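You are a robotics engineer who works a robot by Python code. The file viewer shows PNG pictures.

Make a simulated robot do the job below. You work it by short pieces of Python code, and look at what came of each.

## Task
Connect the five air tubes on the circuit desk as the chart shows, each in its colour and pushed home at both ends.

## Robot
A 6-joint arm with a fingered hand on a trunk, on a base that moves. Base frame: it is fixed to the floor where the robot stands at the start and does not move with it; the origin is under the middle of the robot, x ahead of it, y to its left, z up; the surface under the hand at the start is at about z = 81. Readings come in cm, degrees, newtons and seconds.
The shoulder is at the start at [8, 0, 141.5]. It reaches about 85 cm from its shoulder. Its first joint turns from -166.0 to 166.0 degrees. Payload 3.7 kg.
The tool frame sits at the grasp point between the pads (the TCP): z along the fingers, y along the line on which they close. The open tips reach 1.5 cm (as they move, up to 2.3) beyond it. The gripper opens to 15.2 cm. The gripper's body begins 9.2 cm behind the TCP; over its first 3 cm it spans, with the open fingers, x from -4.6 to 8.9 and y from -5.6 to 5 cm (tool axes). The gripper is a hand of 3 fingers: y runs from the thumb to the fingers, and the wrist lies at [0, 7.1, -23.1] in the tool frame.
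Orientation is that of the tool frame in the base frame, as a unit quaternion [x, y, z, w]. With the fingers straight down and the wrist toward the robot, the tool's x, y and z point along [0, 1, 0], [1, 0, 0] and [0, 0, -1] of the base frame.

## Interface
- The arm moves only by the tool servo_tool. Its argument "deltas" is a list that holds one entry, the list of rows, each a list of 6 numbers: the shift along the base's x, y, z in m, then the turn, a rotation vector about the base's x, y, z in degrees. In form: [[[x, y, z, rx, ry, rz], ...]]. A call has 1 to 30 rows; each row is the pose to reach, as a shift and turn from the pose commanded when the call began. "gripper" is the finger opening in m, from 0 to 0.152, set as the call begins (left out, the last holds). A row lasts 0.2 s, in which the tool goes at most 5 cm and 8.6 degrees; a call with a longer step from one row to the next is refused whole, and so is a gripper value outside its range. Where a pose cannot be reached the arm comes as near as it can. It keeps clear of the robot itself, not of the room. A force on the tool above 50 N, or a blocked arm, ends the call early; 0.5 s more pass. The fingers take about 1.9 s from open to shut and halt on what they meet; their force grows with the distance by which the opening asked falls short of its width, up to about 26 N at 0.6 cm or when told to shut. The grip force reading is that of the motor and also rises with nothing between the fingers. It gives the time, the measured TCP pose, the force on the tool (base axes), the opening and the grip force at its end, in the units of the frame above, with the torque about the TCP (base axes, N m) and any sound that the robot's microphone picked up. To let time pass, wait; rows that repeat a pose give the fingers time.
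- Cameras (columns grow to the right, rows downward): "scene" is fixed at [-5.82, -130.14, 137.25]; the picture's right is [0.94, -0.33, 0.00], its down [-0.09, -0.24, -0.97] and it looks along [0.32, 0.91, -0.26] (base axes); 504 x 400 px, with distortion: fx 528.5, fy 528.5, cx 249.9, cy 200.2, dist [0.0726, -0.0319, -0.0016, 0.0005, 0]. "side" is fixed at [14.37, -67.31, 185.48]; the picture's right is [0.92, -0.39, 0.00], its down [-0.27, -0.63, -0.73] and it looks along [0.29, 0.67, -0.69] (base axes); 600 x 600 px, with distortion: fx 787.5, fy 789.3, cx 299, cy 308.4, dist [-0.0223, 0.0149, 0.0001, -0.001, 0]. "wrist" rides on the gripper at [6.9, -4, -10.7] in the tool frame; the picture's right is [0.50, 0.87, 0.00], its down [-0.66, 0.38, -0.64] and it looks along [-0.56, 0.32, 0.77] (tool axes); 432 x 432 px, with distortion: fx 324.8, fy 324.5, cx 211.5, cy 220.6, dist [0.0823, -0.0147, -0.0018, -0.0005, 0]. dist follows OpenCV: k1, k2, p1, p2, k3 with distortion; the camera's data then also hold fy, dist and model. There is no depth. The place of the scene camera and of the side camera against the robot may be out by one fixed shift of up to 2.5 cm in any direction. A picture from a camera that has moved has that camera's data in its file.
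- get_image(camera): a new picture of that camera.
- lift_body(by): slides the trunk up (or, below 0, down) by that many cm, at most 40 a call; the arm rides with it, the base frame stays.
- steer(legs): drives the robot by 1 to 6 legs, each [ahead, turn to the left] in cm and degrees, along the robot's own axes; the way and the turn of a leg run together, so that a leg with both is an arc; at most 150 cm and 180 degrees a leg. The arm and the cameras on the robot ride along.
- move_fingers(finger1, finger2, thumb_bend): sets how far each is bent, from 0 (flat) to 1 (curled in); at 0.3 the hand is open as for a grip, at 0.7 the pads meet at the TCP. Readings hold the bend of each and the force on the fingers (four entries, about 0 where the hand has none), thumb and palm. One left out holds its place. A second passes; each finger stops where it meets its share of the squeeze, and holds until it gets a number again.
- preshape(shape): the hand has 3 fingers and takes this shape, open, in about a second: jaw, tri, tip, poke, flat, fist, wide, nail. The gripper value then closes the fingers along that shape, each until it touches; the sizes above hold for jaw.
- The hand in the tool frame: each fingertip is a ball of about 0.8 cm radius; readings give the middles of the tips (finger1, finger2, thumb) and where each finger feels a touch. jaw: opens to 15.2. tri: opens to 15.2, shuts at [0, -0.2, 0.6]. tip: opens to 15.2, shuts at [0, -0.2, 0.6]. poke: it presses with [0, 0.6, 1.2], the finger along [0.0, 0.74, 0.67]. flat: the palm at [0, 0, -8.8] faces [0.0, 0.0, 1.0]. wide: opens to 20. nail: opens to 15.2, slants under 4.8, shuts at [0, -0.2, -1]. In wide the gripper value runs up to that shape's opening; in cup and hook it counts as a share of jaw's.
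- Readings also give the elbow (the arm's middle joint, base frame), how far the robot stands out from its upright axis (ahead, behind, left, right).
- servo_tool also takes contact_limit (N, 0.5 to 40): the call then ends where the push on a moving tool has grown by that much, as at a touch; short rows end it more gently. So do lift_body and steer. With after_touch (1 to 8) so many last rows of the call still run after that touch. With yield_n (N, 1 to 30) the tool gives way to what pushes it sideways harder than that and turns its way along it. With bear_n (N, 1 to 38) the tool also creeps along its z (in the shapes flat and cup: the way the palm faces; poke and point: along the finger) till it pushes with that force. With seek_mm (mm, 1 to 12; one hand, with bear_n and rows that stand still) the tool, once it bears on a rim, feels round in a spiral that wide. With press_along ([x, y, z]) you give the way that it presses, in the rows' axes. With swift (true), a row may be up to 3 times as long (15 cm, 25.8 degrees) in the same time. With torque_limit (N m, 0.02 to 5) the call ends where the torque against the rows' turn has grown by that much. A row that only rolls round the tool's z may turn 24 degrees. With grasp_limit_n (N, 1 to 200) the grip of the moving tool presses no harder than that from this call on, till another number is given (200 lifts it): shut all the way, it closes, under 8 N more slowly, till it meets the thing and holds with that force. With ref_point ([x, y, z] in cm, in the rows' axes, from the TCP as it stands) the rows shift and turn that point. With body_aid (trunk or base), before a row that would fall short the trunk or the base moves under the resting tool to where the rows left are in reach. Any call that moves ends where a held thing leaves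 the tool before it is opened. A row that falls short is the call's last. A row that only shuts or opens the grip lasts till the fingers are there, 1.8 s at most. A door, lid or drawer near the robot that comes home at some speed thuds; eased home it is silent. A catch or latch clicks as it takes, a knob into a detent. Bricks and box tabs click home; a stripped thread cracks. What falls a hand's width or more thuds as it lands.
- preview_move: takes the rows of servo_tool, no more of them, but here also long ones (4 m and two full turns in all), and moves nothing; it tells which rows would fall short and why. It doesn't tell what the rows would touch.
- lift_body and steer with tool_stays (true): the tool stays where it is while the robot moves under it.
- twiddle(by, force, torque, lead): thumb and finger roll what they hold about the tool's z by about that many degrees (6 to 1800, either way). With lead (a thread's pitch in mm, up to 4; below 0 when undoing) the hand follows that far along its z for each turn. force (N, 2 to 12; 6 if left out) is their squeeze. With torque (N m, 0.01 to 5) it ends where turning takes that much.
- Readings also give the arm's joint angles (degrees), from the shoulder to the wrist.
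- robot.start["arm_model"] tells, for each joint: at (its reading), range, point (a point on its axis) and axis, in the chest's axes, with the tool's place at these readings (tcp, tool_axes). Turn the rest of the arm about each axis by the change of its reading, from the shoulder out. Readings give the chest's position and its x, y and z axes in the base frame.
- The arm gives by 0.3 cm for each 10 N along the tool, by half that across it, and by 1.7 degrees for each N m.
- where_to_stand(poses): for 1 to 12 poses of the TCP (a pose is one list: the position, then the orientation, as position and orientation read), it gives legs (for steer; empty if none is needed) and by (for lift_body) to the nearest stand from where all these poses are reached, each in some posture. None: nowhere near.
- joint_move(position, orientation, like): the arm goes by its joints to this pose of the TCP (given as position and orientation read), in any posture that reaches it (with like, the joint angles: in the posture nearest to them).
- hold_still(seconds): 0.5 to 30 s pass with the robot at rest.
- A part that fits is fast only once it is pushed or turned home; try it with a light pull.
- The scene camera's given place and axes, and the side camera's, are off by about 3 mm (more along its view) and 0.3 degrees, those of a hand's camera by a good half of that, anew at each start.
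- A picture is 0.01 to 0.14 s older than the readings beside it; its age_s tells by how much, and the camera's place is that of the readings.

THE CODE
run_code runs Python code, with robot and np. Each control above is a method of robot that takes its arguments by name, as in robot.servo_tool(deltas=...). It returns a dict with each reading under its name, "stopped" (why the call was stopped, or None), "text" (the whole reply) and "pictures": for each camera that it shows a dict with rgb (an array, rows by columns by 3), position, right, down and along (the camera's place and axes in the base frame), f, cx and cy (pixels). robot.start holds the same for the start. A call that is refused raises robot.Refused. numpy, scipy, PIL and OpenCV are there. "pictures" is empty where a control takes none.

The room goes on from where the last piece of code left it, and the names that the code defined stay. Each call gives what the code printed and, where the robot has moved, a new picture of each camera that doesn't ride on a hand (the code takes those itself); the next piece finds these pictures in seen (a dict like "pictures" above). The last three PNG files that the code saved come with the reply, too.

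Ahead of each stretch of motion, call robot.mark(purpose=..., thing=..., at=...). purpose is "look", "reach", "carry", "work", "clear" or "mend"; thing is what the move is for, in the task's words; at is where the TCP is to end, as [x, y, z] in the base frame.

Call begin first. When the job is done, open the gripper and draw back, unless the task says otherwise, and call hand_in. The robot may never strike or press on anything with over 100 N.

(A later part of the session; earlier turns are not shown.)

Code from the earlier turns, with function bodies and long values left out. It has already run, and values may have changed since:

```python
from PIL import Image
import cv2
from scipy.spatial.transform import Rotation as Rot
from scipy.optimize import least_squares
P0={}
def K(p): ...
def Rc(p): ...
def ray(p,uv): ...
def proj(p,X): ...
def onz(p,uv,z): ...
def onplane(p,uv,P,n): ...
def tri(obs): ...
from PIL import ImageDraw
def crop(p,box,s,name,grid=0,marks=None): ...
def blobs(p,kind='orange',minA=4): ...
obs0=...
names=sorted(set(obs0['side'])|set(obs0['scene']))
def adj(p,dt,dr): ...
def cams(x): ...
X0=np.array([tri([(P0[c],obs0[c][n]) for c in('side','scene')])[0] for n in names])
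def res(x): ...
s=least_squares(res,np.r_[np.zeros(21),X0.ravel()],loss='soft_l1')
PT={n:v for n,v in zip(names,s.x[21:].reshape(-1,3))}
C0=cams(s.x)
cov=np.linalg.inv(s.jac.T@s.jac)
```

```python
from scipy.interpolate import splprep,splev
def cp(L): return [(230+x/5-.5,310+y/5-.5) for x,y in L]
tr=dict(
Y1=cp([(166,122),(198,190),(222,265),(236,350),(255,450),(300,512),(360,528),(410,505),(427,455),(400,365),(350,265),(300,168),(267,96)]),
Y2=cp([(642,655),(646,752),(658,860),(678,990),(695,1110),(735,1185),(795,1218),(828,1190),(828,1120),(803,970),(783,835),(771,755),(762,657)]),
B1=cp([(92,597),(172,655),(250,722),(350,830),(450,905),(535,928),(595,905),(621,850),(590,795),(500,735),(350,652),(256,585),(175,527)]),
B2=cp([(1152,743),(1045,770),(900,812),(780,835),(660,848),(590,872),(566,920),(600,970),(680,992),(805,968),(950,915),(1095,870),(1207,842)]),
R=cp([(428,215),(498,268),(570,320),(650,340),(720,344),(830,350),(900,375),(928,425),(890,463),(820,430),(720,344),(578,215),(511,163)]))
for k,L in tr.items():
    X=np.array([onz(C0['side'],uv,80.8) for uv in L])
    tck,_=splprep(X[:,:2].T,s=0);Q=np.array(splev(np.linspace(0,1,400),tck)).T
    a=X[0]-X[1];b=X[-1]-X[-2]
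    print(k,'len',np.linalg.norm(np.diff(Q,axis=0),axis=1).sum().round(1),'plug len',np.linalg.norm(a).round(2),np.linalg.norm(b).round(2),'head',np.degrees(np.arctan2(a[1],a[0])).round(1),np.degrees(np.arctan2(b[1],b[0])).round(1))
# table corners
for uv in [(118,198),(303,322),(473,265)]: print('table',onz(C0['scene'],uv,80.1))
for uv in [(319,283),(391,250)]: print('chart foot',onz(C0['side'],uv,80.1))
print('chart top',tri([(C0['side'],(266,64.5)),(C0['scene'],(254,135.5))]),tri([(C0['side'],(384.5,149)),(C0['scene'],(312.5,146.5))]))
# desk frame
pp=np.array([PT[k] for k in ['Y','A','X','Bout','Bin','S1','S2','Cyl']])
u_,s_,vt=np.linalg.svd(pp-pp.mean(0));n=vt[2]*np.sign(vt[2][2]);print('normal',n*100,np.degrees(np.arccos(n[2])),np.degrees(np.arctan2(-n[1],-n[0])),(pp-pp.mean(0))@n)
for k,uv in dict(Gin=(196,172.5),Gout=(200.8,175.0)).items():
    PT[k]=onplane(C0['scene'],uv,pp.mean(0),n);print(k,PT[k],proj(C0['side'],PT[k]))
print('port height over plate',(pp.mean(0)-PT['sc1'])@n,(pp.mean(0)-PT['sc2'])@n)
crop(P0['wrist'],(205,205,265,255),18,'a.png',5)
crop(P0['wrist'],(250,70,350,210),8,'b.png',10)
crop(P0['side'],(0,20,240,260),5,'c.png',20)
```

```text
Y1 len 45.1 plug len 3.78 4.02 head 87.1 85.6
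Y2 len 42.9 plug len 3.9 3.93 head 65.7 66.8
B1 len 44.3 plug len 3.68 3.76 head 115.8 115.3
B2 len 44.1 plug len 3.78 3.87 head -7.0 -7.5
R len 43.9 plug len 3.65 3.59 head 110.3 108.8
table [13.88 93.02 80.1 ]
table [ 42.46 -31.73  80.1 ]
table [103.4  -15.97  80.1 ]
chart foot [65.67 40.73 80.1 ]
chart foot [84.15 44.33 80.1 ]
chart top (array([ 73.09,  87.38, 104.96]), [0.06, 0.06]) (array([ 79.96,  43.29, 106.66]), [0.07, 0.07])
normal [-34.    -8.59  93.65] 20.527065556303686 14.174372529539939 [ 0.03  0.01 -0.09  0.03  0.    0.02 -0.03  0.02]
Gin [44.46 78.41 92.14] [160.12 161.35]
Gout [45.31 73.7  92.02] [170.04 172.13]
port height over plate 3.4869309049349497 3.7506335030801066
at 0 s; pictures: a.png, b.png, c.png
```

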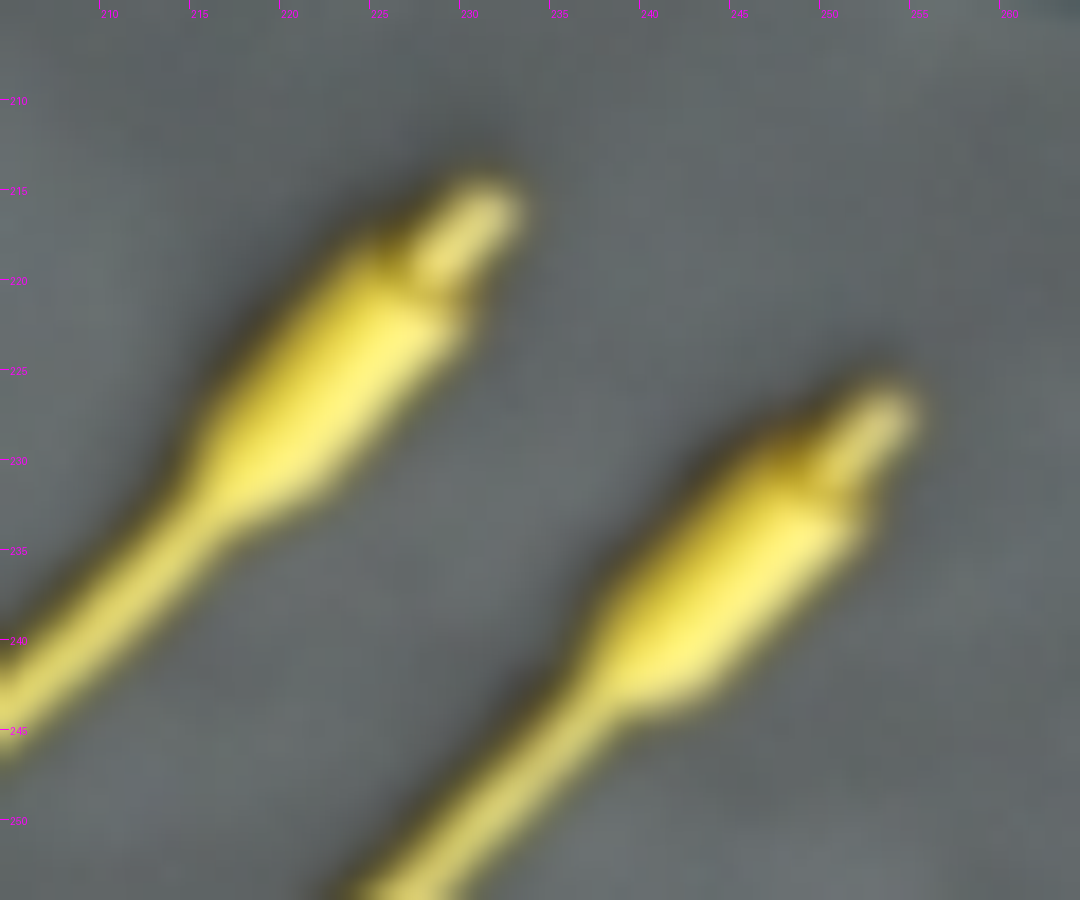

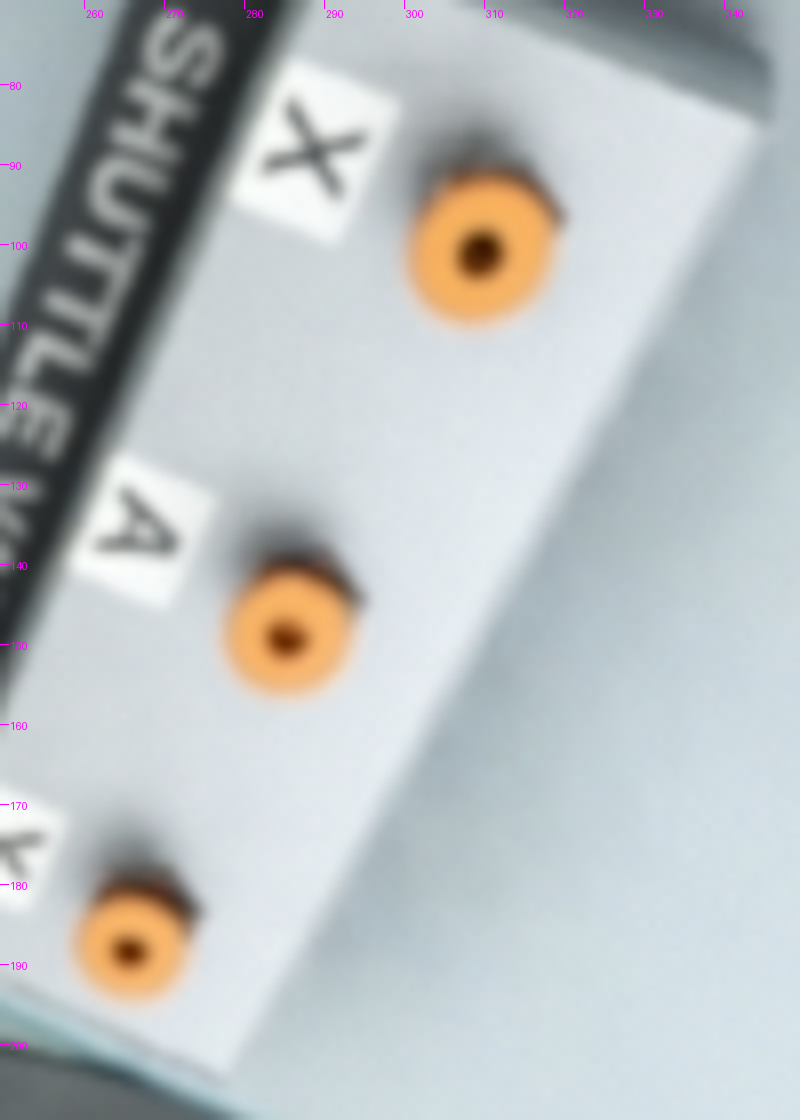

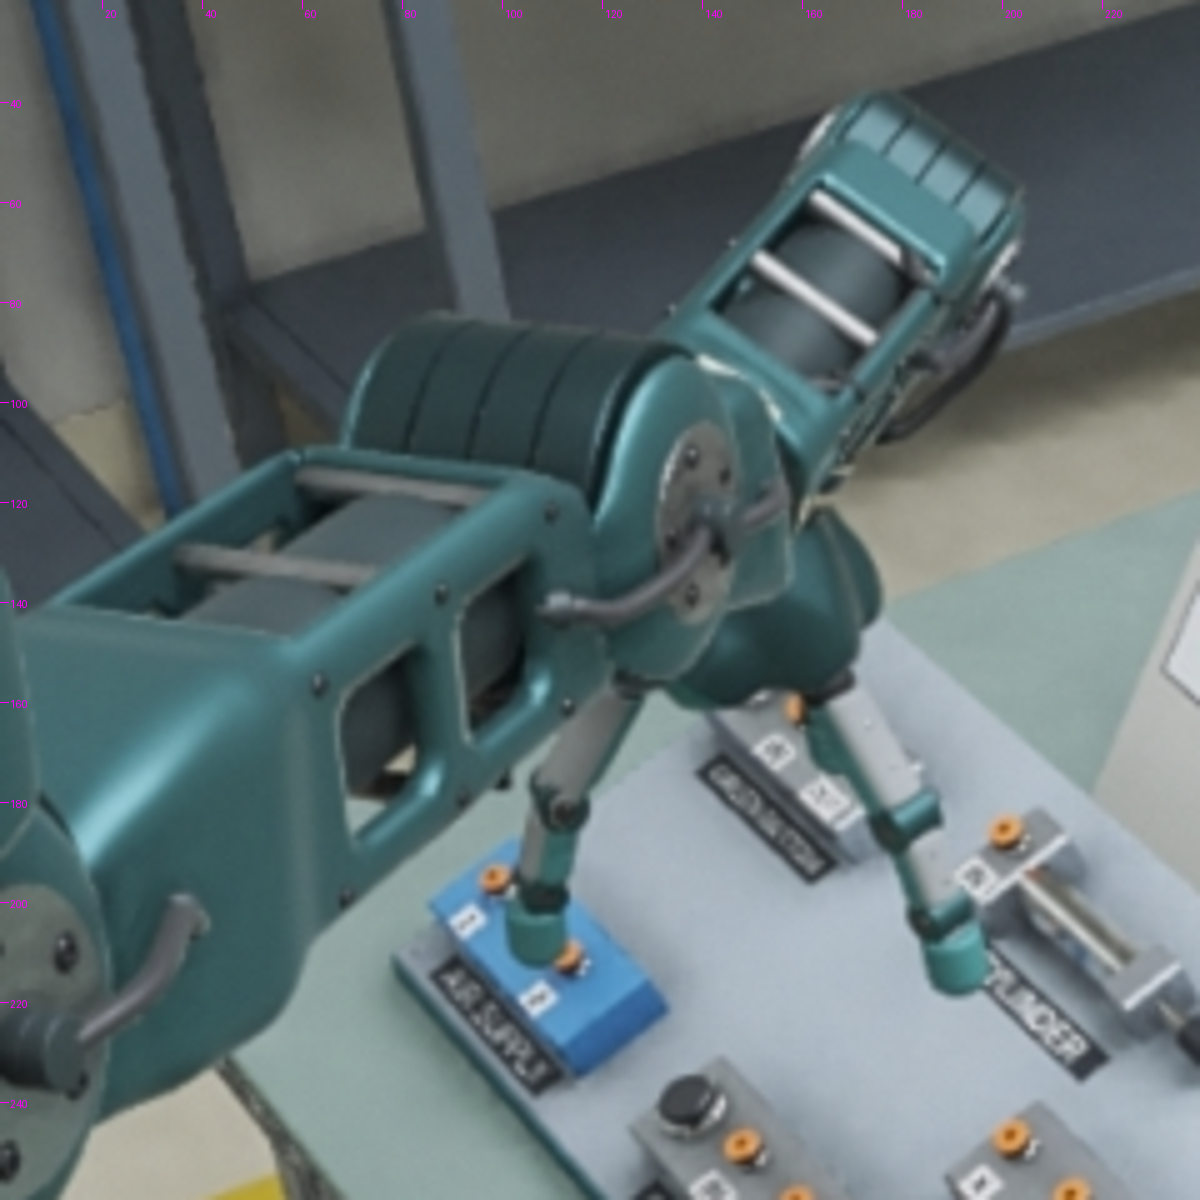

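```python
AM=robot.start['arm_model'];JI=[0,1,3,4,5,6]
q0=np.array(AM['at'])[JI];RNG=np.array(AM['range'])[JI];JP=np.array(AM['point'])[JI];JA=np.array(AM['axis'])[JI];JA/=np.linalg.norm(JA,axis=1)[:,None]
T0p=np.array(AM['tcp']);T0R=Rot.from_matrix(np.array(AM['tool_axes']).T).as_matrix()
def rod(a,t):
    Kk=np.array([[0,-a[2],a[1]],[a[2],0,-a[0]],[-a[1],a[0],0]]);return np.eye(3)+np.sin(t)*Kk+(1-np.cos(t))*Kk@Kk
def fk(q,full=False):
    R=np.eye(3);t=np.zeros(3);pts=[];ax=[]
    for i in range(6):
        pts.append(R@JP[i]+t);ax.append(R@JA[i])
        Ri=rod(JA[i],np.radians(q[i]-q0[i]));t=t+R@(JP[i]-Ri@JP[i]);R=R@Ri
    if full: return R@T0p+t,R@T0R,np.array(pts),np.array(ax)
    return R@T0p+t,R@T0R
def ik(p,R,q,it=60):
    q=np.array(q,float)
    for k in range(it):
        pc,Rcu,pts,ax=fk(q,True)
        e=np.r_[p-pc,20*Rot.from_matrix(R@Rcu.T).as_rotvec()]
        if np.linalg.norm(e)<.01: break
        J=np.vstack([np.cross(ax,pc-pts).T,20*ax.T])
        dq=np.degrees(J.T@np.linalg.solve(J@J.T+1.0*np.eye(6),e))
        m=np.abs(dq).max()
        if m>25: dq*=25/m
        q=np.clip(q+dq,RNG[:,0],RNG[:,1])
    return q,np.linalg.norm(e)
def tochest(p,R,st):  # st = x,y,heading,z
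    Rz=rod([0,0,1],np.radians(st[2]));return Rz.T@(np.array(p)-[st[0],st[1],st[3]]),Rz.T@R
rng=np.random.default_rng(0)
def iks(p,R,st,n=12):
    pc,Rcs=tochest(p,R,st);out=[]
    w=pc+Rcs@[0,7.1,-23.1]-[8,0,0];a=-np.degrees(np.arctan2(w[1],w[0]))
    if np.linalg.norm(w)>61.5: return out
    for j4 in(-120,-40,40,120):
      for j5 in(-70,30):
        for j6 in(-100,100):
            q,e=ik(pc,Rcs,[a,60,70,j4,j5,j6],35)
            if e<.1 and not any(np.abs(q-o).max()<3 for o in out): out.append(q)
    return out
def unit(v): v=np.array(v,float);return v/np.linalg.norm(v)
def gripR(f,u,th,az):
    f=unit(f);u=unit(u-np.dot(u,f)*f);t=np.radians(th);a=np.radians(az)
    z=np.cos(t)*f-np.sin(t)*u;l=-np.sin(t)*f-np.cos(t)*u;m=np.cross(z,l)
    return np.array([np.cos(a)*l-np.sin(a)*m,np.sin(a)*l+np.cos(a)*m,z]).T
def hd(a): return np.array([np.cos(np.radians(a)),np.sin(np.radians(a)),0])
H=13.0;SL=20.0
N=-np.sin(np.radians(SL))*hd(H)+np.array([0,0,np.cos(np.radians(SL))]);UP=np.cos(np.radians(SL))*hd(H)+np.array([0,0,np.sin(np.radians(SL))]);LF=hd(H+90)
def du(a): return np.cos(np.radians(a))*UP+np.sin(np.radians(a))*LF   # direction in desk plane, 0 = up-slope, 90 = left
Z=np.array([0,0,1.])
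heads=dict(Y1a=87,Y1b=86,Y2a=66,Y2b=66,B1a=115.5,B1b=115.5,B2a=-7,B2b=-7,Ra=110,Rb=109)
for st in [(0,0,0,135),(0,0,0,122)]:
  for az in(90,210):
    print('---',st,az)
    for k in['Y1a','B1a','Y2a','B2a','Ra']:
        R=gripR(hd(heads[k]),Z,45,az);print(k,[list(q.round().astype(int).tolist()) for q in iks(PT[k],R,st)])
    for k in['Y','Bin','Cyl','Gin','S1']:
        for a in(180,225,270):
            R=gripR(-N,du(a),45,az);print(k,a,[list(q.round().astype(int).tolist()) for q in iks(PT[k]+2*N,R,st)])
```

```text
--- (0, 0, 0, 135) 90
Y1a [[-10, 26, 41, 91, -76, 67]]
B1a []
Y2a [[28, 33, 27, 84, -91, 60]]
B2a []
Ra []
Y 180 [[-61, 22, 82, -18, -87, 47]]
Y 225 [[-50, 17, 92, -11, -88, -10]]
Y 270 [[-41, 26, 84, -5, -90, -64]]
Bin 180 []
Bin 225 [[-73, 33, 60, -19, -78, 16]]
Bin 270 [[-64, 36, 60, -12, -79, -40]]
Cyl 180 []
Cyl 225 []
Cyl 270 []
Gin 180 []
Gin 225 []
Gin 270 []
S1 180 []
S1 225 []
S1 270 []
--- (0, 0, 0, 135) 210
Y1a [[-17, 42, 28, 29, -97, -27]]
B1a []
Y2a [[19, 41, 29, 22, -104, -40]]
B2a [[16, 31, 49, 40, -69, 27]]
Ra []
Y 180 [[-71, 29, 49, -88, -91, -26]]
Y 225 [[-55, 6, 84, -91, -34, -52], [-55, 6, 84, 89, 34, 128]]
Y 270 [[-33, 13, 83, -112, 33, -44], [-33, 13, 83, 68, -33, 136]]
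Bin 180 []
Bin 225 [[-80, 31, 40, -103, -61, -30]]
Bin 270 [[-61, 21, 66, -134, 4, -22], [-61, 21, 66, 46, -4, 157]]
Cyl 180 []
Cyl 225 []
Cyl 270 []
Gin 180 []
Gin 225 []
Gin 270 []
S1 180 []
S1 225 []
S1 270 []
--- (0, 0, 0, 122) 90
Y1a [[-10, 19, 82, 82, -78, 102]]
B1a []
Y2a [[28, 22, 77, 86, -95, 98]]
B2a []
Ra []
Y 180 [[-61, 29, 100, -20, -110, 38]]
Y 225 [[-50, 26, 109, -12, -113, -15]]
Y 270 [[-41, 35, 99, -5, -113, -66]]
Bin 180 [[-80, 47, 58, -23, -95, 63]]
Bin 225 [[-73, 36, 82, -19, -102, 8]]
Bin 270 [[-64, 41, 79, -12, -103, -45]]
Cyl 180 []
Cyl 225 []
Cyl 270 []
Gin 180 []
Gin 225 []
Gin 270 []
S1 180 []
S1 225 []
S1 270 []
--- (0, 0, 0, 122) 210
Y1a []
B1a []
Y2a []
B2a [[16, 30, 80, 37, -93, 45]]
Ra []
Y 180 [[-71, 27, 81, -89, -92, -56]]
Y 225 [[-55, 9, 110, -56, -42, -96], [-55, 9, 110, 124, 42, 84]]
Y 270 [[-33, 18, 105, -138, 49, -10], [-33, 18, 105, 42, -49, 170]]
Bin 180 []
Bin 225 [[-80, 25, 79, -83, -59, -69]]
Bin 270 [[-60, 23, 92, 6, -31, -162]]
Cyl 180 []
Cyl 225 [[-67, 55, 34, -93, -45, -51], [-67, 55, 34, 87, 45, 129]]
Cyl 270 [[-52, 55, 42, -139, 18, -16], [-52, 55, 42, 41, -18, 163]]
Gin 180 []
Gin 225 []
Gin 270 []
S1 180 []
S1 225 []
S1 270 []
at 0 s; pictures: none, as the robot has not moved
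```

```python
WR=np.array([0,7.1,-23.1]);RA=T0R.T@JA[5]
print(T0R.T@(JP[4]-T0p),RA)
L1=np.linalg.norm(JP[2]-JP[1]);L2=np.linalg.norm(JP[4]-JP[2])
# planar model: angle of forearm axis as function of shoulder-wrist distance
tab=[]
for j3 in np.arange(2,147.1,1):
    q=q0.copy();q[2]=j3;p_,R_,pts,ax=fk(q,True);w=pts[4]-pts[1];e=pts[2]-pts[1]
    el=lambda v,h=unit([JA[3][0],JA[3][1],0]):np.degrees(np.arctan2(v[2],v@h))
    tab.append((j3,np.linalg.norm(w),el(ax[3])-el(w),el(e)-el(w)))
tab=np.array(tab);print(tab[::10])
def j5need(p,R,sh):
    w=p+R@WR-sh;D=np.linalg.norm(w)
    i=np.argmax(tab[:,1]);t=tab[i:][::-1]
    if D>t[-1,1]-1.0 or D<t[0,1]+2: return None
    h=unit([w[0],w[1],0]);a=np.arctan2(w[2],w@h)+np.radians(np.interp(D,t[:,1],t[:,2]))
    fa=np.cos(a)*h+np.sin(a)*Z
    return np.degrees(np.arccos(fa@(R@RA)))
E0=np.array([42.46,-31.73,0]) # table corner
def shp(s,d,z): return E0+s*LF-d*hd(H)+z*Z
print('start s,d',(np.array([8,0,0])-E0)@LF,-(np.array([8,0,0])-E0)@hd(H))
ss=list(range(10,111,10))
for d in(26,34):
  print('d',d,'s',ss)
  for k in['Y1a','B1a','Y2a','B2a','Ra']:
    for az in(90,210,330):
        R=gripR(hd(heads[k]),Z,48,az);row=[]
        for s_ in ss:
            v=[(j5need(PT[k],R,shp(s_,d,z)),z) for z in range(112,149,3)];v=[x for x in v if x[0] is not None]
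            row.append('%3d@%d'%min(v) if v else '   -   ')
        print(k,'%3d'%az,' '.join(row))
```

```text
[ -0.     7.07 -23.06] [-0.   -0.64  0.77]
[[  2.    60.42   1.14   5.  ]
 [ 12.    60.71   6.79   0.65]
 [ 22.    60.55  12.44  -3.7 ]
 [ 32.    59.94  18.1   -8.04]
 [ 42.    58.88  23.78 -12.36]
 [ 52.    57.38  29.49 -16.65]
 [ 62.    55.45  35.24 -20.9 ]
 [ 72.    53.12  41.05 -25.09]
 [ 82.    50.38  46.95 -29.19]
 [ 92.    47.28  52.95 -33.19]
 [102.    43.84  59.11 -37.03]
 [112.    40.08  65.47 -40.67]
 [122.    36.05  72.13 -44.01]
 [132.    31.78  79.22 -46.92]
 [142.    27.32  86.98 -49.16]]
start s,d 38.668575488325104 26.439095478168372
d 26 s [10, 20, 30, 40, 50, 60, 70, 80, 90, 100, 110]
Y1a  90  39@127  50@130  62@133  75@136  89@133 100@130 111@121    -       -       -       -   
Y1a 210    -    104@124 105@130 108@133 112@133 117@130 129@121    -       -       -       -   
Y1a 330  50@130  38@139  35@142  28@145  31@145  34@145  50@139  58@133  75@118    -       -   
B1a  90  85@136  97@139 112@136 125@133 137@127 149@115    -       -       -       -       -   
B1a 210 110@136 101@142 107@142 114@139 115@136 115@130 130@112    -       -       -       -   
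B1a 330  24@148  34@148  44@148  53@148  63@145  74@139  90@127    -       -       -       -   
Y2a  90  50@136  67@139  80@139  92@133 102@124    -       -       -       -       -       -   
Y2a 210  86@142  92@142 101@139 112@133 128@121    -       -       -       -       -       -   
Y2a 330  32@148  27@148  24@148  32@145  36@142  58@130  73@112    -       -       -       -   
B2a  90  42@133  27@133  11@133   3@133  15@130  24@124    -       -       -       -       -   
B2a 210  41@142  50@142  54@142  69@136  82@127    -       -       -       -       -       -   
B2a 330  93@133  76@139  70@139  67@136  59@133  68@121    -       -       -       -       -   
Ra  90    -     89@115 100@115 110@112    -       -       -       -       -       -       -   
Ra 210    -       -       -       -       -       -       -       -       -       -       -   
Ra 330  45@127  42@133  42@136  55@133  63@130  72@124    -       -       -       -       -   
d 34 s [10, 20, 30, 40, 50, 60, 70, 80, 90, 100, 110]
Y1a  90  44@115  54@121  64@127  75@127  87@124  98@118    -       -       -       -       -   
Y1a 210    -       -    119@112 119@118 123@118    -       -       -       -       -       -   
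Y1a 330  62@115  53@127  36@136  32@139  35@139  44@136  56@130  65@121    -       -       -   
B1a  90  88@130 100@130 111@130 124@124 134@118    -       -       -       -       -       -   
B1a 210 116@127 120@130 116@133 122@130 128@124 134@112    -       -       -       -       -   
B1a 330  34@142  35@145  43@145  57@142  65@139  80@130  94@115    -       -       -       -   
Y2a  90  50@133  64@136  76@133  86@127  97@112    -       -       -       -       -       -   
Y2a 210  93@133  99@133 114@127 126@118    -       -       -       -       -       -       -   
Y2a 330  37@142  24@145  32@142  37@139  46@133  60@121    -       -       -       -       -   
B2a  90  38@130  26@130  13@130   2@127  10@124  23@112    -       -       -       -       -   
B2a 210  51@133  57@133  67@130  77@124    -       -       -       -       -       -       -   
B2a 330  98@121  86@127  81@127  77@124  79@115    -       -       -       -       -       -   
Ra  90    -       -       -       -       -       -       -       -       -       -       -   
Ra 210    -       -       -       -       -       -       -       -       -       -       -   
Ra 330    -     61@115  57@121  61@121  76@112    -       -       -       -       -       -
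at 0 s; pictures: none, as the robot has not moved
```

```python
TH=50
def best(p,R,s_,d,zs=range(112,149,2)):
    v=[(j5need(p,R,shp(s_,d,z)),z) for z in zs];v=[x for x in v if x[0] is not None and x[0]<108]
    return (min(x[1] for x in v),max(x[1] for x in v)) if v else None
picks=[(k,PT[k],heads[k],330) for k in['Ra','Rb','Y1a','Y1b','Y2a','B1a','B1b','B2a']]+[('B2a',PT['B2a'],-7,90),('Y2s',np.array([50,9,81.]),-85,210),('Bs',np.array([38,24,81.]),-85,210),('Bfar',np.array([28.5,48,81.]),-77,210)]
for s_,d in[(38.7,26.4),(56,24),(60,20)]:
    print('=====',s_,d,shp(s_,d,0))
    print([(k,az,best(p,gripR(hd(h),Z,TH,az),s_,d)) for k,p,h,az in picks])
    for k,azs in[('A',[330]),('Cyl',[330,210]),('X',[330]),('Gout',[330,210]),('S1',[330,90]),('Gin',[210]),('Y',[330]),('Bout',[210]),('Bin',[330]),('S2',[210])]:
        for az in azs:
            print(k,az,[(a,best(PT[k]+3*N,gripR(-N,du(a),TH,az),s_,d)) for a in range(120,301,30) if best(PT[k]+3*N,gripR(-N,du(a),TH,az),s_,d)])
crop(P0['scene'],(0,0,250,200),5,'a.png',20)
```

```text
===== 38.7 26.4 [8.03 0.04 0.  ]
[('Ra', 330, (112, 136)), ('Rb', 330, (112, 130)), ('Y1a', 330, (112, 146)), ('Y1b', 330, (112, 142)), ('Y2a', 330, (112, 146)), ('B1a', 330, (120, 148)), ('B1b', 330, (118, 148)), ('B2a', 330, (114, 136)), ('B2a', 90, (112, 138)), ('Y2s', 210, (114, 144)), ('Bs', 210, (120, 142)), ('Bfar', 210, None)]
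A 330 [(120, (112, 116)), (150, (112, 134)), (180, (112, 142)), (210, (112, 146)), (240, (112, 146)), (270, (124, 138))]
Cyl 330 [(180, (112, 116)), (210, (112, 128)), (240, (112, 124))]
Cyl 210 [(210, (112, 112)), (240, (112, 128)), (270, (112, 126))]
X 330 [(150, (112, 128)), (180, (112, 140)), (210, (112, 144)), (240, (112, 144)), (270, (114, 134))]
Gout 330 []
Gout 210 []
S1 330 []
S1 90 []
Gin 210 []
Y 330 [(120, (112, 124)), (150, (112, 138)), (180, (112, 144)), (210, (112, 148)), (240, (112, 146)), (270, (132, 140))]
Bout 210 [(180, (112, 120)), (210, (112, 134)), (240, (112, 142)), (270, (112, 144)), (300, (112, 140))]
Bin 330 [(150, (112, 114)), (180, (112, 132)), (210, (112, 140)), (240, (112, 142)), (270, (112, 136))]
S2 210 [(240, (112, 120)), (270, (112, 126)), (300, (112, 112))]
===== 56 24 [ 6.48 17.44  0.  ]
[('Ra', 330, (112, 132)), ('Rb', 330, (112, 126)), ('Y1a', 330, (112, 148)), ('Y1b', 330, (112, 144)), ('Y2a', 330, (112, 138)), ('B1a', 330, (124, 144)), ('B1b', 330, (120, 142)), ('B2a', 330, (112, 130)), ('B2a', 90, (112, 132)), ('Y2s', 210, (112, 148)), ('Bs', 210, (120, 148)), ('Bfar', 210, (122, 142))]
A 330 [(120, (112, 140)), (150, (112, 146)), (180, (112, 148)), (210, (112, 148)), (240, (112, 148))]
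Cyl 330 [(150, (112, 132)), (180, (112, 142)), (210, (112, 146)), (240, (112, 142)), (270, (122, 130))]
Cyl 210 [(180, (112, 128)), (210, (112, 140)), (240, (112, 144)), (270, (112, 144)), (300, (112, 132))]
X 330 [(120, (112, 136)), (150, (112, 144)), (180, (112, 148)), (210, (112, 148)), (240, (112, 148)), (270, (142, 144))]
Gout 330 [(150, (112, 116)), (180, (112, 134)), (210, (112, 140)), (240, (112, 138)), (270, (112, 124))]
Gout 210 [(210, (112, 132)), (240, (112, 140)), (270, (112, 140)), (300, (112, 128))]
S1 330 [(180, (112, 126)), (210, (112, 136)), (240, (112, 140)), (270, (112, 134))]
S1 90 [(180, (112, 120)), (210, (114, 134)), (240, (116, 140)), (270, (116, 140)), (300, (112, 132))]
Gin 210 [(210, (112, 126)), (240, (112, 136)), (270, (112, 136)), (300, (112, 118))]
Y 330 [(120, (112, 144)), (150, (112, 148)), (180, (114, 148)), (210, (112, 148)), (240, (112, 148))]
Bout 210 [(180, (112, 140)), (210, (112, 146)), (240, (112, 148)), (270, (112, 148)), (300, (112, 148))]
Bin 330 [(120, (112, 128)), (150, (112, 138)), (180, (112, 146)), (210, (112, 148)), (240, (112, 148)), (270, (130, 148))]
S2 210 [(210, (112, 132)), (240, (112, 142)), (270, (112, 144)), (300, (112, 140))]
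===== 60 20 [ 9.48 22.23  0.  ]
[('Ra', 330, (112, 134)), ('Rb', 330, (112, 130)), ('Y1a', 330, (114, 148)), ('Y1b', 330, (112, 146)), ('Y2a', 330, (112, 138)), ('B1a', 330, (126, 144)), ('B1b', 330, (124, 142)), ('B2a', 330, (112, 130)), ('B2a', 90, (112, 130)), ('Y2s', 210, (114, 148)), ('Bs', 210, (120, 148)), ('Bfar', 210, (126, 146))]
A 330 [(120, (112, 146)), (150, (112, 148)), (180, (118, 148)), (210, (116, 148)), (240, (118, 148))]
Cyl 330 [(120, (112, 124)), (150, (112, 138)), (180, (112, 146)), (210, (112, 148)), (240, (112, 148)), (270, (132, 140))]
Cyl 210 [(180, (112, 136)), (210, (112, 146)), (240, (112, 148)), (270, (112, 148)), (300, (112, 142))]
X 330 [(120, (112, 142)), (150, (112, 148)), (180, (114, 148)), (210, (116, 148)), (240, (112, 148)), (270, (148, 148))]
Gout 330 [(150, (112, 128)), (180, (112, 140)), (210, (112, 146)), (240, (112, 146)), (270, (114, 136))]
Gout 210 [(180, (112, 126)), (210, (112, 140)), (240, (112, 146)), (270, (112, 146)), (300, (112, 138))]
S1 330 [(150, (112, 114)), (180, (112, 132)), (210, (112, 142)), (240, (112, 144)), (270, (112, 142)), (300, (128, 128))]
S1 90 [(150, (112, 114)), (180, (116, 132)), (210, (120, 142)), (240, (122, 146)), (270, (122, 148)), (300, (122, 142))]
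Gin 210 [(180, (112, 114)), (210, (112, 134)), (240, (112, 142)), (270, (112, 142)), (300, (112, 134))]
Y 330 [(120, (112, 148)), (150, (114, 148)), (180, (120, 148)), (210, (116, 148)), (240, (140, 148))]
Bout 210 [(180, (112, 144)), (210, (112, 148)), (240, (118, 148)), (270, (116, 148)), (300, (112, 148))]
Bin 330 [(120, (112, 134)), (150, (112, 142)), (180, (112, 148)), (210, (116, 148)), (240, (112, 148)), (270, (136, 148))]
S2 210 [(210, (112, 138)), (240, (112, 146)), (270, (112, 148)), (300, (112, 146))]
at 0 s; pictures: a.png
```

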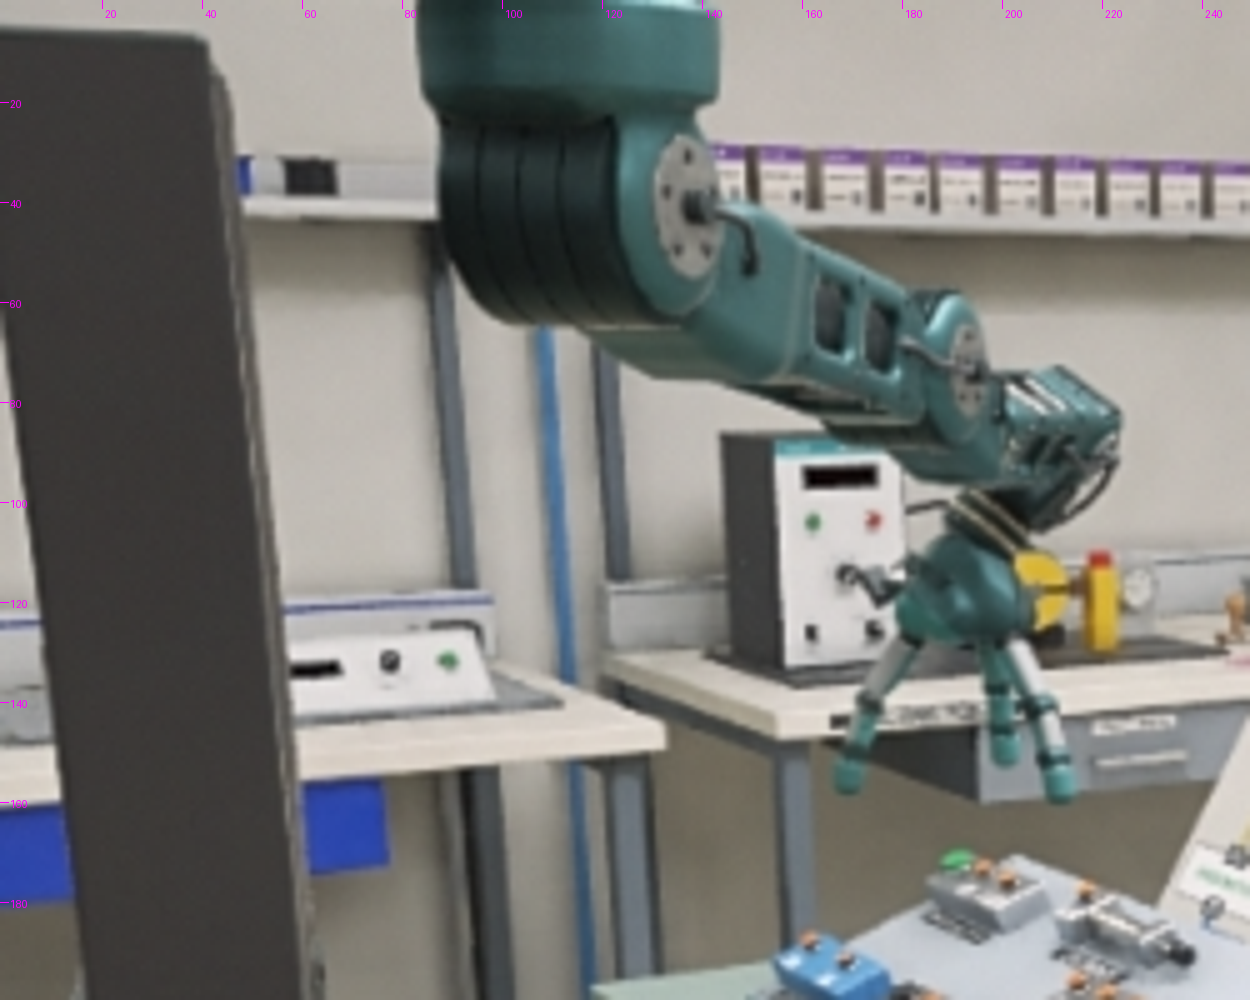

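```python
from scipy.spatial.transform import Slerp
S={'r':robot.start}
def upd(r,show=True):
    S['r']=r
    if show:
        print({k:r[k] for k in r if k in('stopped','time','position','wrist_force','moment','finger_gap','grasp_force','bend','finger forces','fingertips','joint angles')})
        for ln in r['text'].split('\n'):
            if not any(ln.startswith(k) for k in('time:','position:','orientation:','wrist_force:','moment:','finger_gap:','grasp_force:','shape:','bend:','finger forces:','fingertips:','joint angles:','elbow:','trunk travel','robot x','stands out','chest ')): print('  >',ln)
    return r
def pose(r=None):
    r=r or S['r'];return np.array(r['position'],float),Rot.from_quat(r['orientation']).as_matrix()
def joints(r=None): return np.array((r or S['r'])['joint angles'])[JI]
def stand(r=None):
    r=r or S['r'];c=r['chest position'];a=r['chest axes'][0];return (c[0],c[1],np.degrees(np.arctan2(a[1],a[0])),c[2])
def ang(Ra,Rb): return np.degrees(np.linalg.norm(Rot.from_matrix(Ra@Rb.T).as_rotvec()))
def path(wps,v=4.0,w=7.5,start=None,smooth=0.12,ease=True):
    "waypoints (p,R) -> list of poses per row, corners rounded, eased"
    W=[start or pose()]+list(wps)
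    cost=np.array([max(np.linalg.norm(W[i+1][0]-W[i][0])/v,ang(W[i+1][1],W[i][1])/w,1e-3) for i in range(len(W)-1)])
    t=np.r_[0,np.cumsum(cost)];M=400;tt=np.linspace(0,t[-1],M)
    Pp=np.array([np.interp(tt,t,[x[0][j] for x in W]) for j in range(3)]).T
    Q=Slerp(t,Rot.from_matrix([x[1] for x in W]))(np.clip(tt,0,t[-1])).as_quat()
    for i in range(1,M):
        if Q[i]@Q[i-1]<0: Q[i]*=-1
    if len(W)>2 and smooth:
        k=max(1,int(min(smooth*M/2,cost.min()/t[-1]*M*.8)))
        def sm(A):
            E=np.vstack([2*A[0]-A[k:0:-1],A,2*A[-1]-A[-2:-k-2:-1]]);return np.array([np.convolve(E[:,j],np.ones(2*k+1)/(2*k+1),'valid') for j in range(A.shape[1])]).T
        Pp=sm(Pp);Q=sm(Q)
    n=int(np.ceil(t[-1]))+(2 if ease and t[-1]>1.5 else 0);n=max(n,1)
    wts=np.ones(n)
    if ease and n>=4: wts[0]=wts[-1]=.35;wts[1]=wts[-2]=.75
    ss=np.cumsum(wts)/wts.sum()*(M-1)
    return [(np.array([np.interp(s_,np.arange(M),Pp[:,j]) for j in range(3)]),Rot.from_quat([np.interp(s_,np.arange(M),Q[:,j]) for j in range(4)]).as_matrix()) for s_ in ss]
def rows(ps,start=None):
    p0,R0=start or pose()
    return [[*((p-p0)/100).tolist(),*np.degrees(Rot.from_matrix(R@R0.T).as_rotvec()).tolist()] for p,R in ps]
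def check(ps,st=None,q=None,verbose=False):
    st=st or stand();q=joints() if q is None else q;worst=0;Q=[q]
    for p,R in ps:
        pc,Rc_=tochest(p,R,st);q,e=ik(pc,Rc_,q);worst=max(worst,e);Q.append(q)
    Q=np.array(Q)
    if verbose: print(Q.round())
    print('rows',len(ps),'worst',round(worst,2),'maxstep',np.abs(np.diff(Q,axis=0)).max().round(),'min',Q.min(0).round(),'max',Q.max(0).round(),'end',Q[-1].round())
    return worst,Q
def run(ps,show=True,**kw):
    st=pose()
    while len(ps)>30:
        m=len(ps)//2 if len(ps)<=60 else 30
        r=upd(robot.servo_tool(deltas=[rows(ps[:m],st)],**kw),False)
        if r['stopped']: return upd(r,True)
        st=ps[m-1];ps=ps[m:]
    return upd(robot.servo_tool(deltas=[rows(ps,st)],**kw),show)
def pic(cam): return robot.get_image(camera=cam)['pictures'][cam]
def lvec(az): return np.array([np.cos(np.radians(az)),np.sin(np.radians(az)),0])
def cpt(az): return .78*lvec(az)+np.array([0,0,.75])
Rg=gripR(hd(110),Z,TH,330)
ppre=PT['Ra']+np.array([0,0,21])-2*hd(110)-Rg@cpt(330)
p0,R0=pose()
print(ang(R0,Rg),Rot.from_matrix(Rg@R0.T).as_rotvec())
ps=path([(ppre,Rg)]);check(ps,verbose=True)
# red loop height
for a,b in [((416,395),(328,245)),((408,402),(321,251.5)),((400,380.5),(318,238))]: print(tri([(C0['side'],a),(C0['scene'],b)]))
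```

```text
170.60447268002022 [ 0.43 -0.93  2.8 ]
[[ -53.   71.   17.   33. -111.   59.]
 [ -53.   67.   25.   33. -115.   59.]
 [ -53.   64.   33.   31. -115.   55.]
 [ -52.   60.   41.   27. -115.   49.]
 [ -51.   57.   49.   23. -115.   41.]
 [ -50.   54.   57.   18. -115.   32.]
 [ -49.   52.   65.   13. -115.   22.]
 [ -49.   49.   72.    6. -115.   10.]
 [ -48.   46.   78.   -1. -115.   -2.]
 [ -47.   44.   82.   -8. -115.  -15.]
 [ -46.   42.   85.  -13. -115.  -26.]
 [ -44.   40.   87.  -16. -115.  -37.]
 [ -42.   38.   89.  -19. -115.  -46.]
 [ -39.   36.   91.  -19. -115.  -55.]
 [ -36.   34.   93.  -19. -115.  -64.]
 [ -34.   32.   94.  -18. -115.  -72.]
 [ -31.   31.   95.  -16. -114.  -80.]
 [ -27.   30.   96.  -13. -109.  -87.]
 [ -24.   30.   95.   -9. -104.  -95.]
 [ -21.   30.   94.   -5. -100. -103.]
 [ -18.   30.   93.   -0.  -95. -111.]
 [ -15.   31.   90.    5.  -91. -120.]
 [ -12.   32.   86.   10.  -88. -129.]
 [  -9.   34.   82.   16.  -85. -138.]
 [  -7.   36.   78.   20.  -83. -145.]
 [  -6.   37.   76.   22.  -82. -149.]]
rows 25 worst 17.72 maxstep 13.0 min [ -53.   30.   17.  -19. -115. -149.] max [ -6.  71.  96.  33. -82.  59.] end [  -6.   37.   76.   22.  -82. -149.]
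(array([67.64,  4.75, 83.14]), [0.06, 0.06])
(array([66.26,  5.57, 80.96]), [0.5, 0.5])
(array([65.8 ,  7.67, 84.65]), [0.2, 0.2])
at 0 s; pictures: none, as the robot has not moved
```

```python
stF=(5.1,14.1,70,126)
def sols(p,R,st): return [q.round().astype(int).tolist() for q in iks(p,R,st)]
print(sols(ppre,Rg,stand()))
for k,p,h,az in picks:
    R=gripR(hd(h),Z,TH,az);print(k,az,sols(p-R@cpt(az),R,stF))
for k,az in[('A',330),('Cyl',330),('Cyl',210),('X',330),('Gout',330),('S1',330),('Gin',210),('Y',330),('Bout',210),('Bin',330),('S2',210)]:
    for a in(150,180,210,240):
        R=gripR(-N,du(a),TH,az);print(k,az,a,sols(PT[k]+2*N-R@cpt(az),R,stF))
```

```text
[[-6, 37, 76, 22, -82, -149]]
Ra 330 []
Rb 330 []
Y1a 330 [[78, 11, 106, 17, -84, -139]]
Y1b 330 [[77, 17, 97, 16, -80, -139]]
Y2a 330 [[111, 32, 73, 24, -75, -154]]
B1a 330 [[109, 21, 91, 39, -107, 171]]
B1b 330 []
B2a 330 [[95, 44, 50, -29, -70, -61]]
B2a 90 [[105, 32, 57, -109, 29, -73], [105, 32, 57, 71, -29, 107]]
Y2s 210 [[72, 11, 106, -10, -81, 129]]
Bs 210 [[39, -2, 122, -28, -94, 155]]
Bfar 210 []
A 330 150 [[8, -5, 111, -82, -45, -152], [8, -5, 111, 98, 45, 29]]
A 330 180 [[30, -17, 121, -149, 14, -84], [30, -17, 121, 31, -14, 96]]
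A 330 210 [[59, -10, 121, 75, -68, 53]]
A 330 240 [[68, 7, 108, 81, -106, 49]]
Cyl 330 150 [[1, 29, 70, -90, -51, -142], [1, 29, 70, 90, 51, 38]]
Cyl 330 180 [[11, 14, 95, -38, -20, 161], [11, 14, 95, 142, 20, -19]]
Cyl 330 210 [[28, 12, 102, -128, 43, -108], [28, 12, 102, 52, -43, 72]]
Cyl 330 240 [[41, 24, 91, 69, -82, 55]]
Cyl 210 150 []
Cyl 210 180 [[0, 31, 67, -92, -90, -43]]
Cyl 210 210 [[9, 15, 94, -83, -53, -64], [9, 15, 94, 97, 53, 116]]
Cyl 210 240 [[27, 12, 102, -18, -21, -129], [27, 12, 102, 162, 21, 51]]
X 330 150 [[2, 1, 104, -85, -50, -150], [2, 1, 104, 95, 50, 30]]
X 330 180 [[20, -13, 118, -15, -13, 140]]
X 330 210 [[48, -10, 120, 70, -58, 56]]
X 330 240 [[60, 7, 109, 78, -99, 51]]
Gout 330 150 [[-7, 48, 31, -102, -61, -120]]
Gout 330 180 [[0, 24, 78, -69, -25, -168], [0, 24, 78, 110, 25, 12]]
Gout 330 210 [[15, 18, 92, -140, 32, -99], [15, 18, 92, 40, -32, 81]]
Gout 330 240 [[28, 26, 85, 64, -70, 56]]
S1 330 150 []
S1 330 180 [[-20, 30, 57, -97, -44, -137], [-20, 30, 57, 83, 44, 43]]
S1 330 210 [[-9, 15, 85, -16, -16, 134]]
S1 330 240 [[7, 16, 91, -127, 51, -116], [7, 16, 91, 53, -51, 64]]
Gin 210 150 []
Gin 210 180 []
Gin 210 210 [[-4, 34, 61, -94, -65, -47]]
Gin 210 240 [[9, 24, 82, -66, -26, -84], [9, 24, 82, 114, 26, 96]]
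Y 330 150 [[15, -11, 116, -79, -38, -153], [15, -11, 116, 101, 38, 27]]
Y 330 180 [[43, -20, 123, -118, 23, -114], [43, -20, 123, 62, -23, 66]]
Y 330 210 [[70, -10, 120, 80, -78, 51]]
Y 330 240 [[76, 9, 106, 83, -113, 48]]
Bout 210 150 []
Bout 210 180 [[-15, 3, 96, -95, -105, -45]]
Bout 210 210 [[-5, -15, 114, -92, -67, -52]]
Bout 210 240 [[27, -21, 122, -41, -9, -105], [27, -21, 122, 139, 9, 75]]
Bin 330 150 [[-17, 9, 89, -93, -68, -141]]
Bin 330 180 [[-9, -9, 109, -79, -33, -159], [-9, -9, 109, 101, 33, 21]]
Bin 330 210 [[18, -17, 120, -127, 29, -112], [18, -17, 120, 53, -29, 67]]
Bin 330 240 [[41, -5, 117, 70, -81, 52]]
S2 210 150 []
S2 210 180 []
S2 210 210 [[-19, 18, 76, -95, -80, -48]]
S2 210 240 [[-6, 4, 98, -80, -39, -71], [-6, 4, 98, 100, 39, 109]]
at 0 s; pictures: none, as the robot has not moved
```

```python
RNG_true=RNG.copy();RNG[5]=[-260,260]
for k in['Ra','Rb','B1a','B1b','Y2a']:
    R=gripR(hd(heads[k]),Z,TH,330);p=PT[k]-R@cpt(330)
    for s_,d in[(38.7,26.4),(48,22),(56,24),(60,20),(60,26)]:
        row=[]
        for z in(116,122,128,134,140):
            sh=shp(s_,d,z);st=(sh[0]-8,sh[1],0,z);pc,Rc_=tochest(p,R,st)
            q,e=ik(pc,Rc_,[10,30,70,25,-80,-150]);row.append(str(q[2:].round().astype(int).tolist()) if e<.1 else '-')
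        print(k,s_,d,' '.join(row))
RNG[:]=RNG_true
```

```text
Ra 38.7 26.4 [83, 21, -89, -144] [75, 21, -79, -147] [65, 22, -68, -152] [49, 25, -55, -158] -
Ra 48 22 [91, 27, -97, -151] [84, 27, -87, -156] [74, 27, -77, -161] [61, 30, -65, -168] [38, 36, -50, -179]
Ra 56 24 [75, 30, -94, -161] [68, 30, -84, -166] [56, 32, -74, -173] [36, 36, -60, -183] -
Ra 60 20 [81, 33, -99, -164] [74, 32, -90, -170] [63, 33, -80, -176] [47, 35, -68, -185] -
Ra 60 26 [61, 31, -89, -167] [52, 32, -79, -173] [34, 35, -66, -182] - -
Rb 38.7 26.4 [69, 20, -82, -145] [61, 21, -72, -148] [48, 23, -60, -154] - -
Rb 48 22 [80, 26, -91, -152] [72, 26, -82, -156] [62, 27, -71, -162] [44, 31, -58, -170] -
Rb 56 24 [62, 29, -86, -162] [53, 30, -77, -168] [36, 33, -64, -176] - -
Rb 60 20 [70, 31, -93, -165] [62, 32, -83, -170] [49, 33, -72, -177] [13, 41, -52, -194] -
Rb 60 26 [43, 31, -79, -170] [24, 34, -65, -179] - - -
B1a 38.7 26.4 [125, 34, -114, -150] [118, 32, -103, -157] [109, 31, -92, -164] [98, 31, -81, -171] [84, 33, -70, -178]
B1a 48 22 - [116, 39, -111, -170] [107, 37, -101, -178] [96, 36, -91, -186] [83, 37, -80, -193]
B1a 56 24 - [100, 40, -110, -178] [91, 38, -101, -186] [80, 37, -91, -194] [64, 38, -80, -202]
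B1a 60 20 - [99, 42, -114, -184] [90, 39, -105, -193] [78, 38, -95, -201] [62, 38, -84, -209]
B1a 60 26 - [88, 39, -107, -183] [79, 38, -98, -190] [66, 37, -88, -198] [47, 39, -75, -208]
B1b 38.7 26.4 [117, 32, -110, -150] [110, 30, -99, -156] [101, 30, -89, -162] [90, 30, -78, -169] [76, 33, -66, -176]
B1b 48 22 - [110, 37, -107, -168] [101, 35, -97, -175] [90, 35, -86, -183] [76, 36, -76, -191]
B1b 56 24 [100, 41, -114, -170] [94, 38, -106, -177] [85, 37, -96, -184] [73, 37, -86, -192] [55, 38, -74, -201]
B1b 60 20 - [94, 40, -110, -183] [85, 38, -101, -190] [72, 37, -91, -198] [55, 38, -79, -207]
B1b 60 26 [88, 40, -111, -175] [82, 38, -103, -182] [72, 37, -93, -189] [58, 37, -83, -197] [32, 41, -67, -210]
Y2a 38.7 26.4 [114, 9, -99, -124] [107, 9, -87, -126] [99, 9, -75, -127] [87, 10, -63, -130] [73, 11, -49, -133]
Y2a 48 22 [110, 18, -100, -135] [103, 18, -89, -139] [94, 18, -77, -142] [83, 19, -65, -147] [68, 22, -52, -152]
Y2a 56 24 [90, 21, -93, -142] [84, 21, -83, -146] [74, 22, -72, -150] [60, 24, -60, -156] [37, 31, -43, -167]
Y2a 60 20 [88, 24, -94, -148] [82, 24, -84, -152] [72, 25, -74, -157] [58, 28, -61, -164] [32, 36, -45, -177]
Y2a 60 26 [77, 21, -87, -146] [69, 22, -77, -150] [57, 24, -65, -155] [38, 28, -51, -163] -
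at 0 s; pictures: none, as the robot has not moved
```

```python
def fkw(q,st=None):
    st=st or stand();p,R=fk(q);Rz=rod([0,0,1],np.radians(st[2]));return Rz@p+[st[0],st[1],st[3]],Rz@R
def ikw(p,R,q,st=None):
    st=st or stand();pc,Rc_=tochest(p,R,st);return ik(pc,Rc_,q)
def jwps(qa,qb,pa,pb,n=14,lift=0,st=None,blend=0):
    "poses along a joint-space line; position optionally blended to the straight line, plus a lift bump"
    out=[];ea=pa-fkw(qa,st)[0];eb=pb-fkw(qb,st)[0]
    for t in np.linspace(0,1,n+1)[1:]:
        p,R=fkw(qa+(qb-qa)*t,st);p=p+ea*(1-t)+eb*t
        p=(1-blend)*p+blend*(pa+(pb-pa)*t)+Z*lift*np.sin(np.pi*t)
        out.append((p,R))
    return out
Rg=gripR(hd(110),Z,TH,330)
ppre=PT['Ra']-Rg@cpt(330)-8*Rg[:,2]+15*Z
qb,e=ikw(ppre,Rg,[-6,37,76,22,-82,-149]);print(qb,e)
W=jwps(joints(),qb,pose()[0],ppre,blend=.5);W[-1]=(ppre,Rg)
ps=path(W,v=4,w=8);w_,Q=check(ps);print(np.array([p for p,R in ps])[::2])
print(robot.preview_move(deltas=[rows(ps)])['text'])
```

```text
[  -2.69   38.23   73.21   23.85  -82.16 -152.06] 0.001106196434077293
rows 27 worst 3.58 maxstep 12.0 min [ -53.   38.   17.   24. -115. -152.] max [ -3.  71.  73.  36. -82.  60.] end [  -3.   38.   73.   24.  -82. -152.]
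[[ 36.92  47.48 105.74]
 [ 39.52  46.99 105.48]
 [ 42.39  46.14 105.48]
 [ 45.05  44.9  105.75]
 [ 47.43  43.24 106.18]
 [ 49.49  41.15 106.62]
 [ 51.23  38.67 106.95]
 [ 52.7   35.84 107.06]
 [ 53.94  32.73 106.89]
 [ 55.07  29.36 106.42]
 [ 56.15  25.77 105.69]
 [ 57.26  21.99 104.78]
 [ 58.45  18.02 103.81]
 [ 59.12  15.79 103.27]]
would fall short: row 2, 3, 4, 5, 6, 7, 8, 9, 10, 11, 12, 13, 14, 15, 16, 17, 18, 19, 20, 21, 22, 23, 24, 25, 26, 27 (row 2: joint 5 at its end (1 is at the shoulder); short by 0.9 cm and 5.0 degrees; another posture of the arm reaches the last pose; with body_aid the robot looks for a place from which the rows are in reach)
fingertips at the last pose, as now bent (base frame): [[53.3, 10.6, 100.2], [56.9, 22.2, 108.3], [67.0, 15.6, 100.2]]
at 0 s; pictures: scene, side
```

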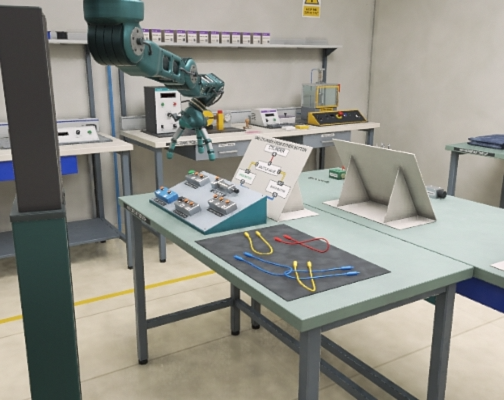

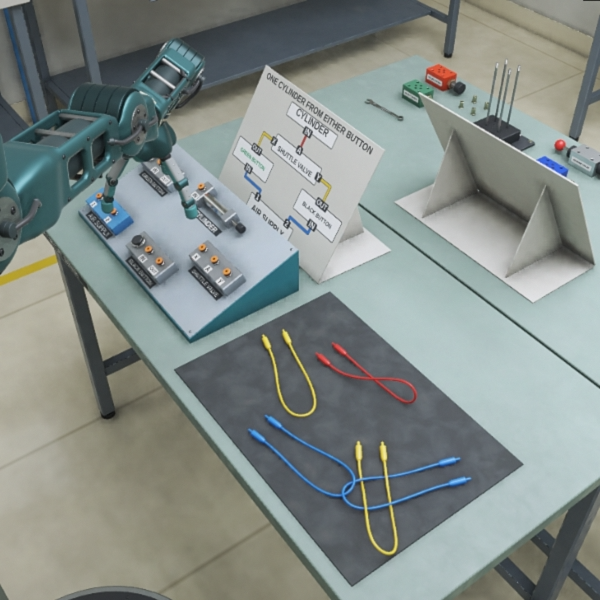

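```python
W=jwps(joints(),qb,pose()[0],ppre,blend=0);W[-1]=(ppre,Rg)
ps=path(W,v=4,w=8);w_,Q=check(ps);print(np.array([p for p,R in ps])[::3])
t=robot.preview_move(deltas=[rows(ps)])['text'];print(t)
LOG=[]
def look(tag):
    r=robot.get_image(camera='wrist');p=r['pictures']['wrist'];p['tcp']=pose();p['tag']=tag;p['tips']=S['r']['fingertips'];LOG.append(p);return p
look('start')
if 'would fall short' not in t and min(p[2] for p,R in ps)>100:
    robot.mark(purpose='reach',thing='red tube, first end',at=[57.4,20.5,82])
    run(ps,gripper=0.024)
    w1=look('above Ra');crop(w1,(0,0,432,432),2.5,'a.png',50,marks=proj(w1,[PT['Ra'],PT['Rb'],PT['Y1a'],PT['Y1b'],PT['Y'],PT['A']]))
    crop(pic('side'),(200,150,480,480),4,'b.png',20);crop(pic('scene'),(180,90,400,280),5,'c.png',20)
```

```text
rows 27 worst 0.01 maxstep 9.0 min [ -53.   38.   17.   24. -111. -152.] max [ -3.  71.  73.  33. -82.  59.] end [  -3.   38.   73.   24.  -82. -152.]
[[ 37.13  47.83 105.71]
 [ 42.8   49.51 105.37]
 [ 48.24  49.87 106.31]
 [ 52.41  48.36 107.92]
 [ 55.16  45.03 109.31]
 [ 56.65  40.15 109.75]
 [ 57.37  34.02 108.86]
 [ 57.93  26.9  106.83]
 [ 58.75  18.89 104.23]]
every row is in reach
fingertips at the last pose, as now bent (base frame): [[53.3, 10.6, 100.2], [56.9, 22.2, 108.3], [67.0, 15.6, 100.2]]
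{'stopped': None, 'time': 5.9, 'position': [59.27, 15.5, 103.34], 'wrist_force': [0.2, 0.1, 0.9], 'moment': [0.02, 0.01, 0.01], 'finger_gap': 2.42, 'grasp_force': 0.1, 'bend': [0.64, 0.64, 0.64], 'finger forces': [0.0, 0.0, 0.0, 0.0, 0.0, 0.0], 'fingertips': [[1.7, 1.0, 0.65], [-1.72, 1.01, 0.61], [-0.03, -2.03, 0.63]], 'joint angles': [-2.3, 38.6, 0.0, 73.0, 24.0, -82.2, -152.3]}
  > joints allow a turn about the tool's z of: [90.0, -20.0]
at 6 s; pictures: scene, side, a.png, b.png, c.png
```

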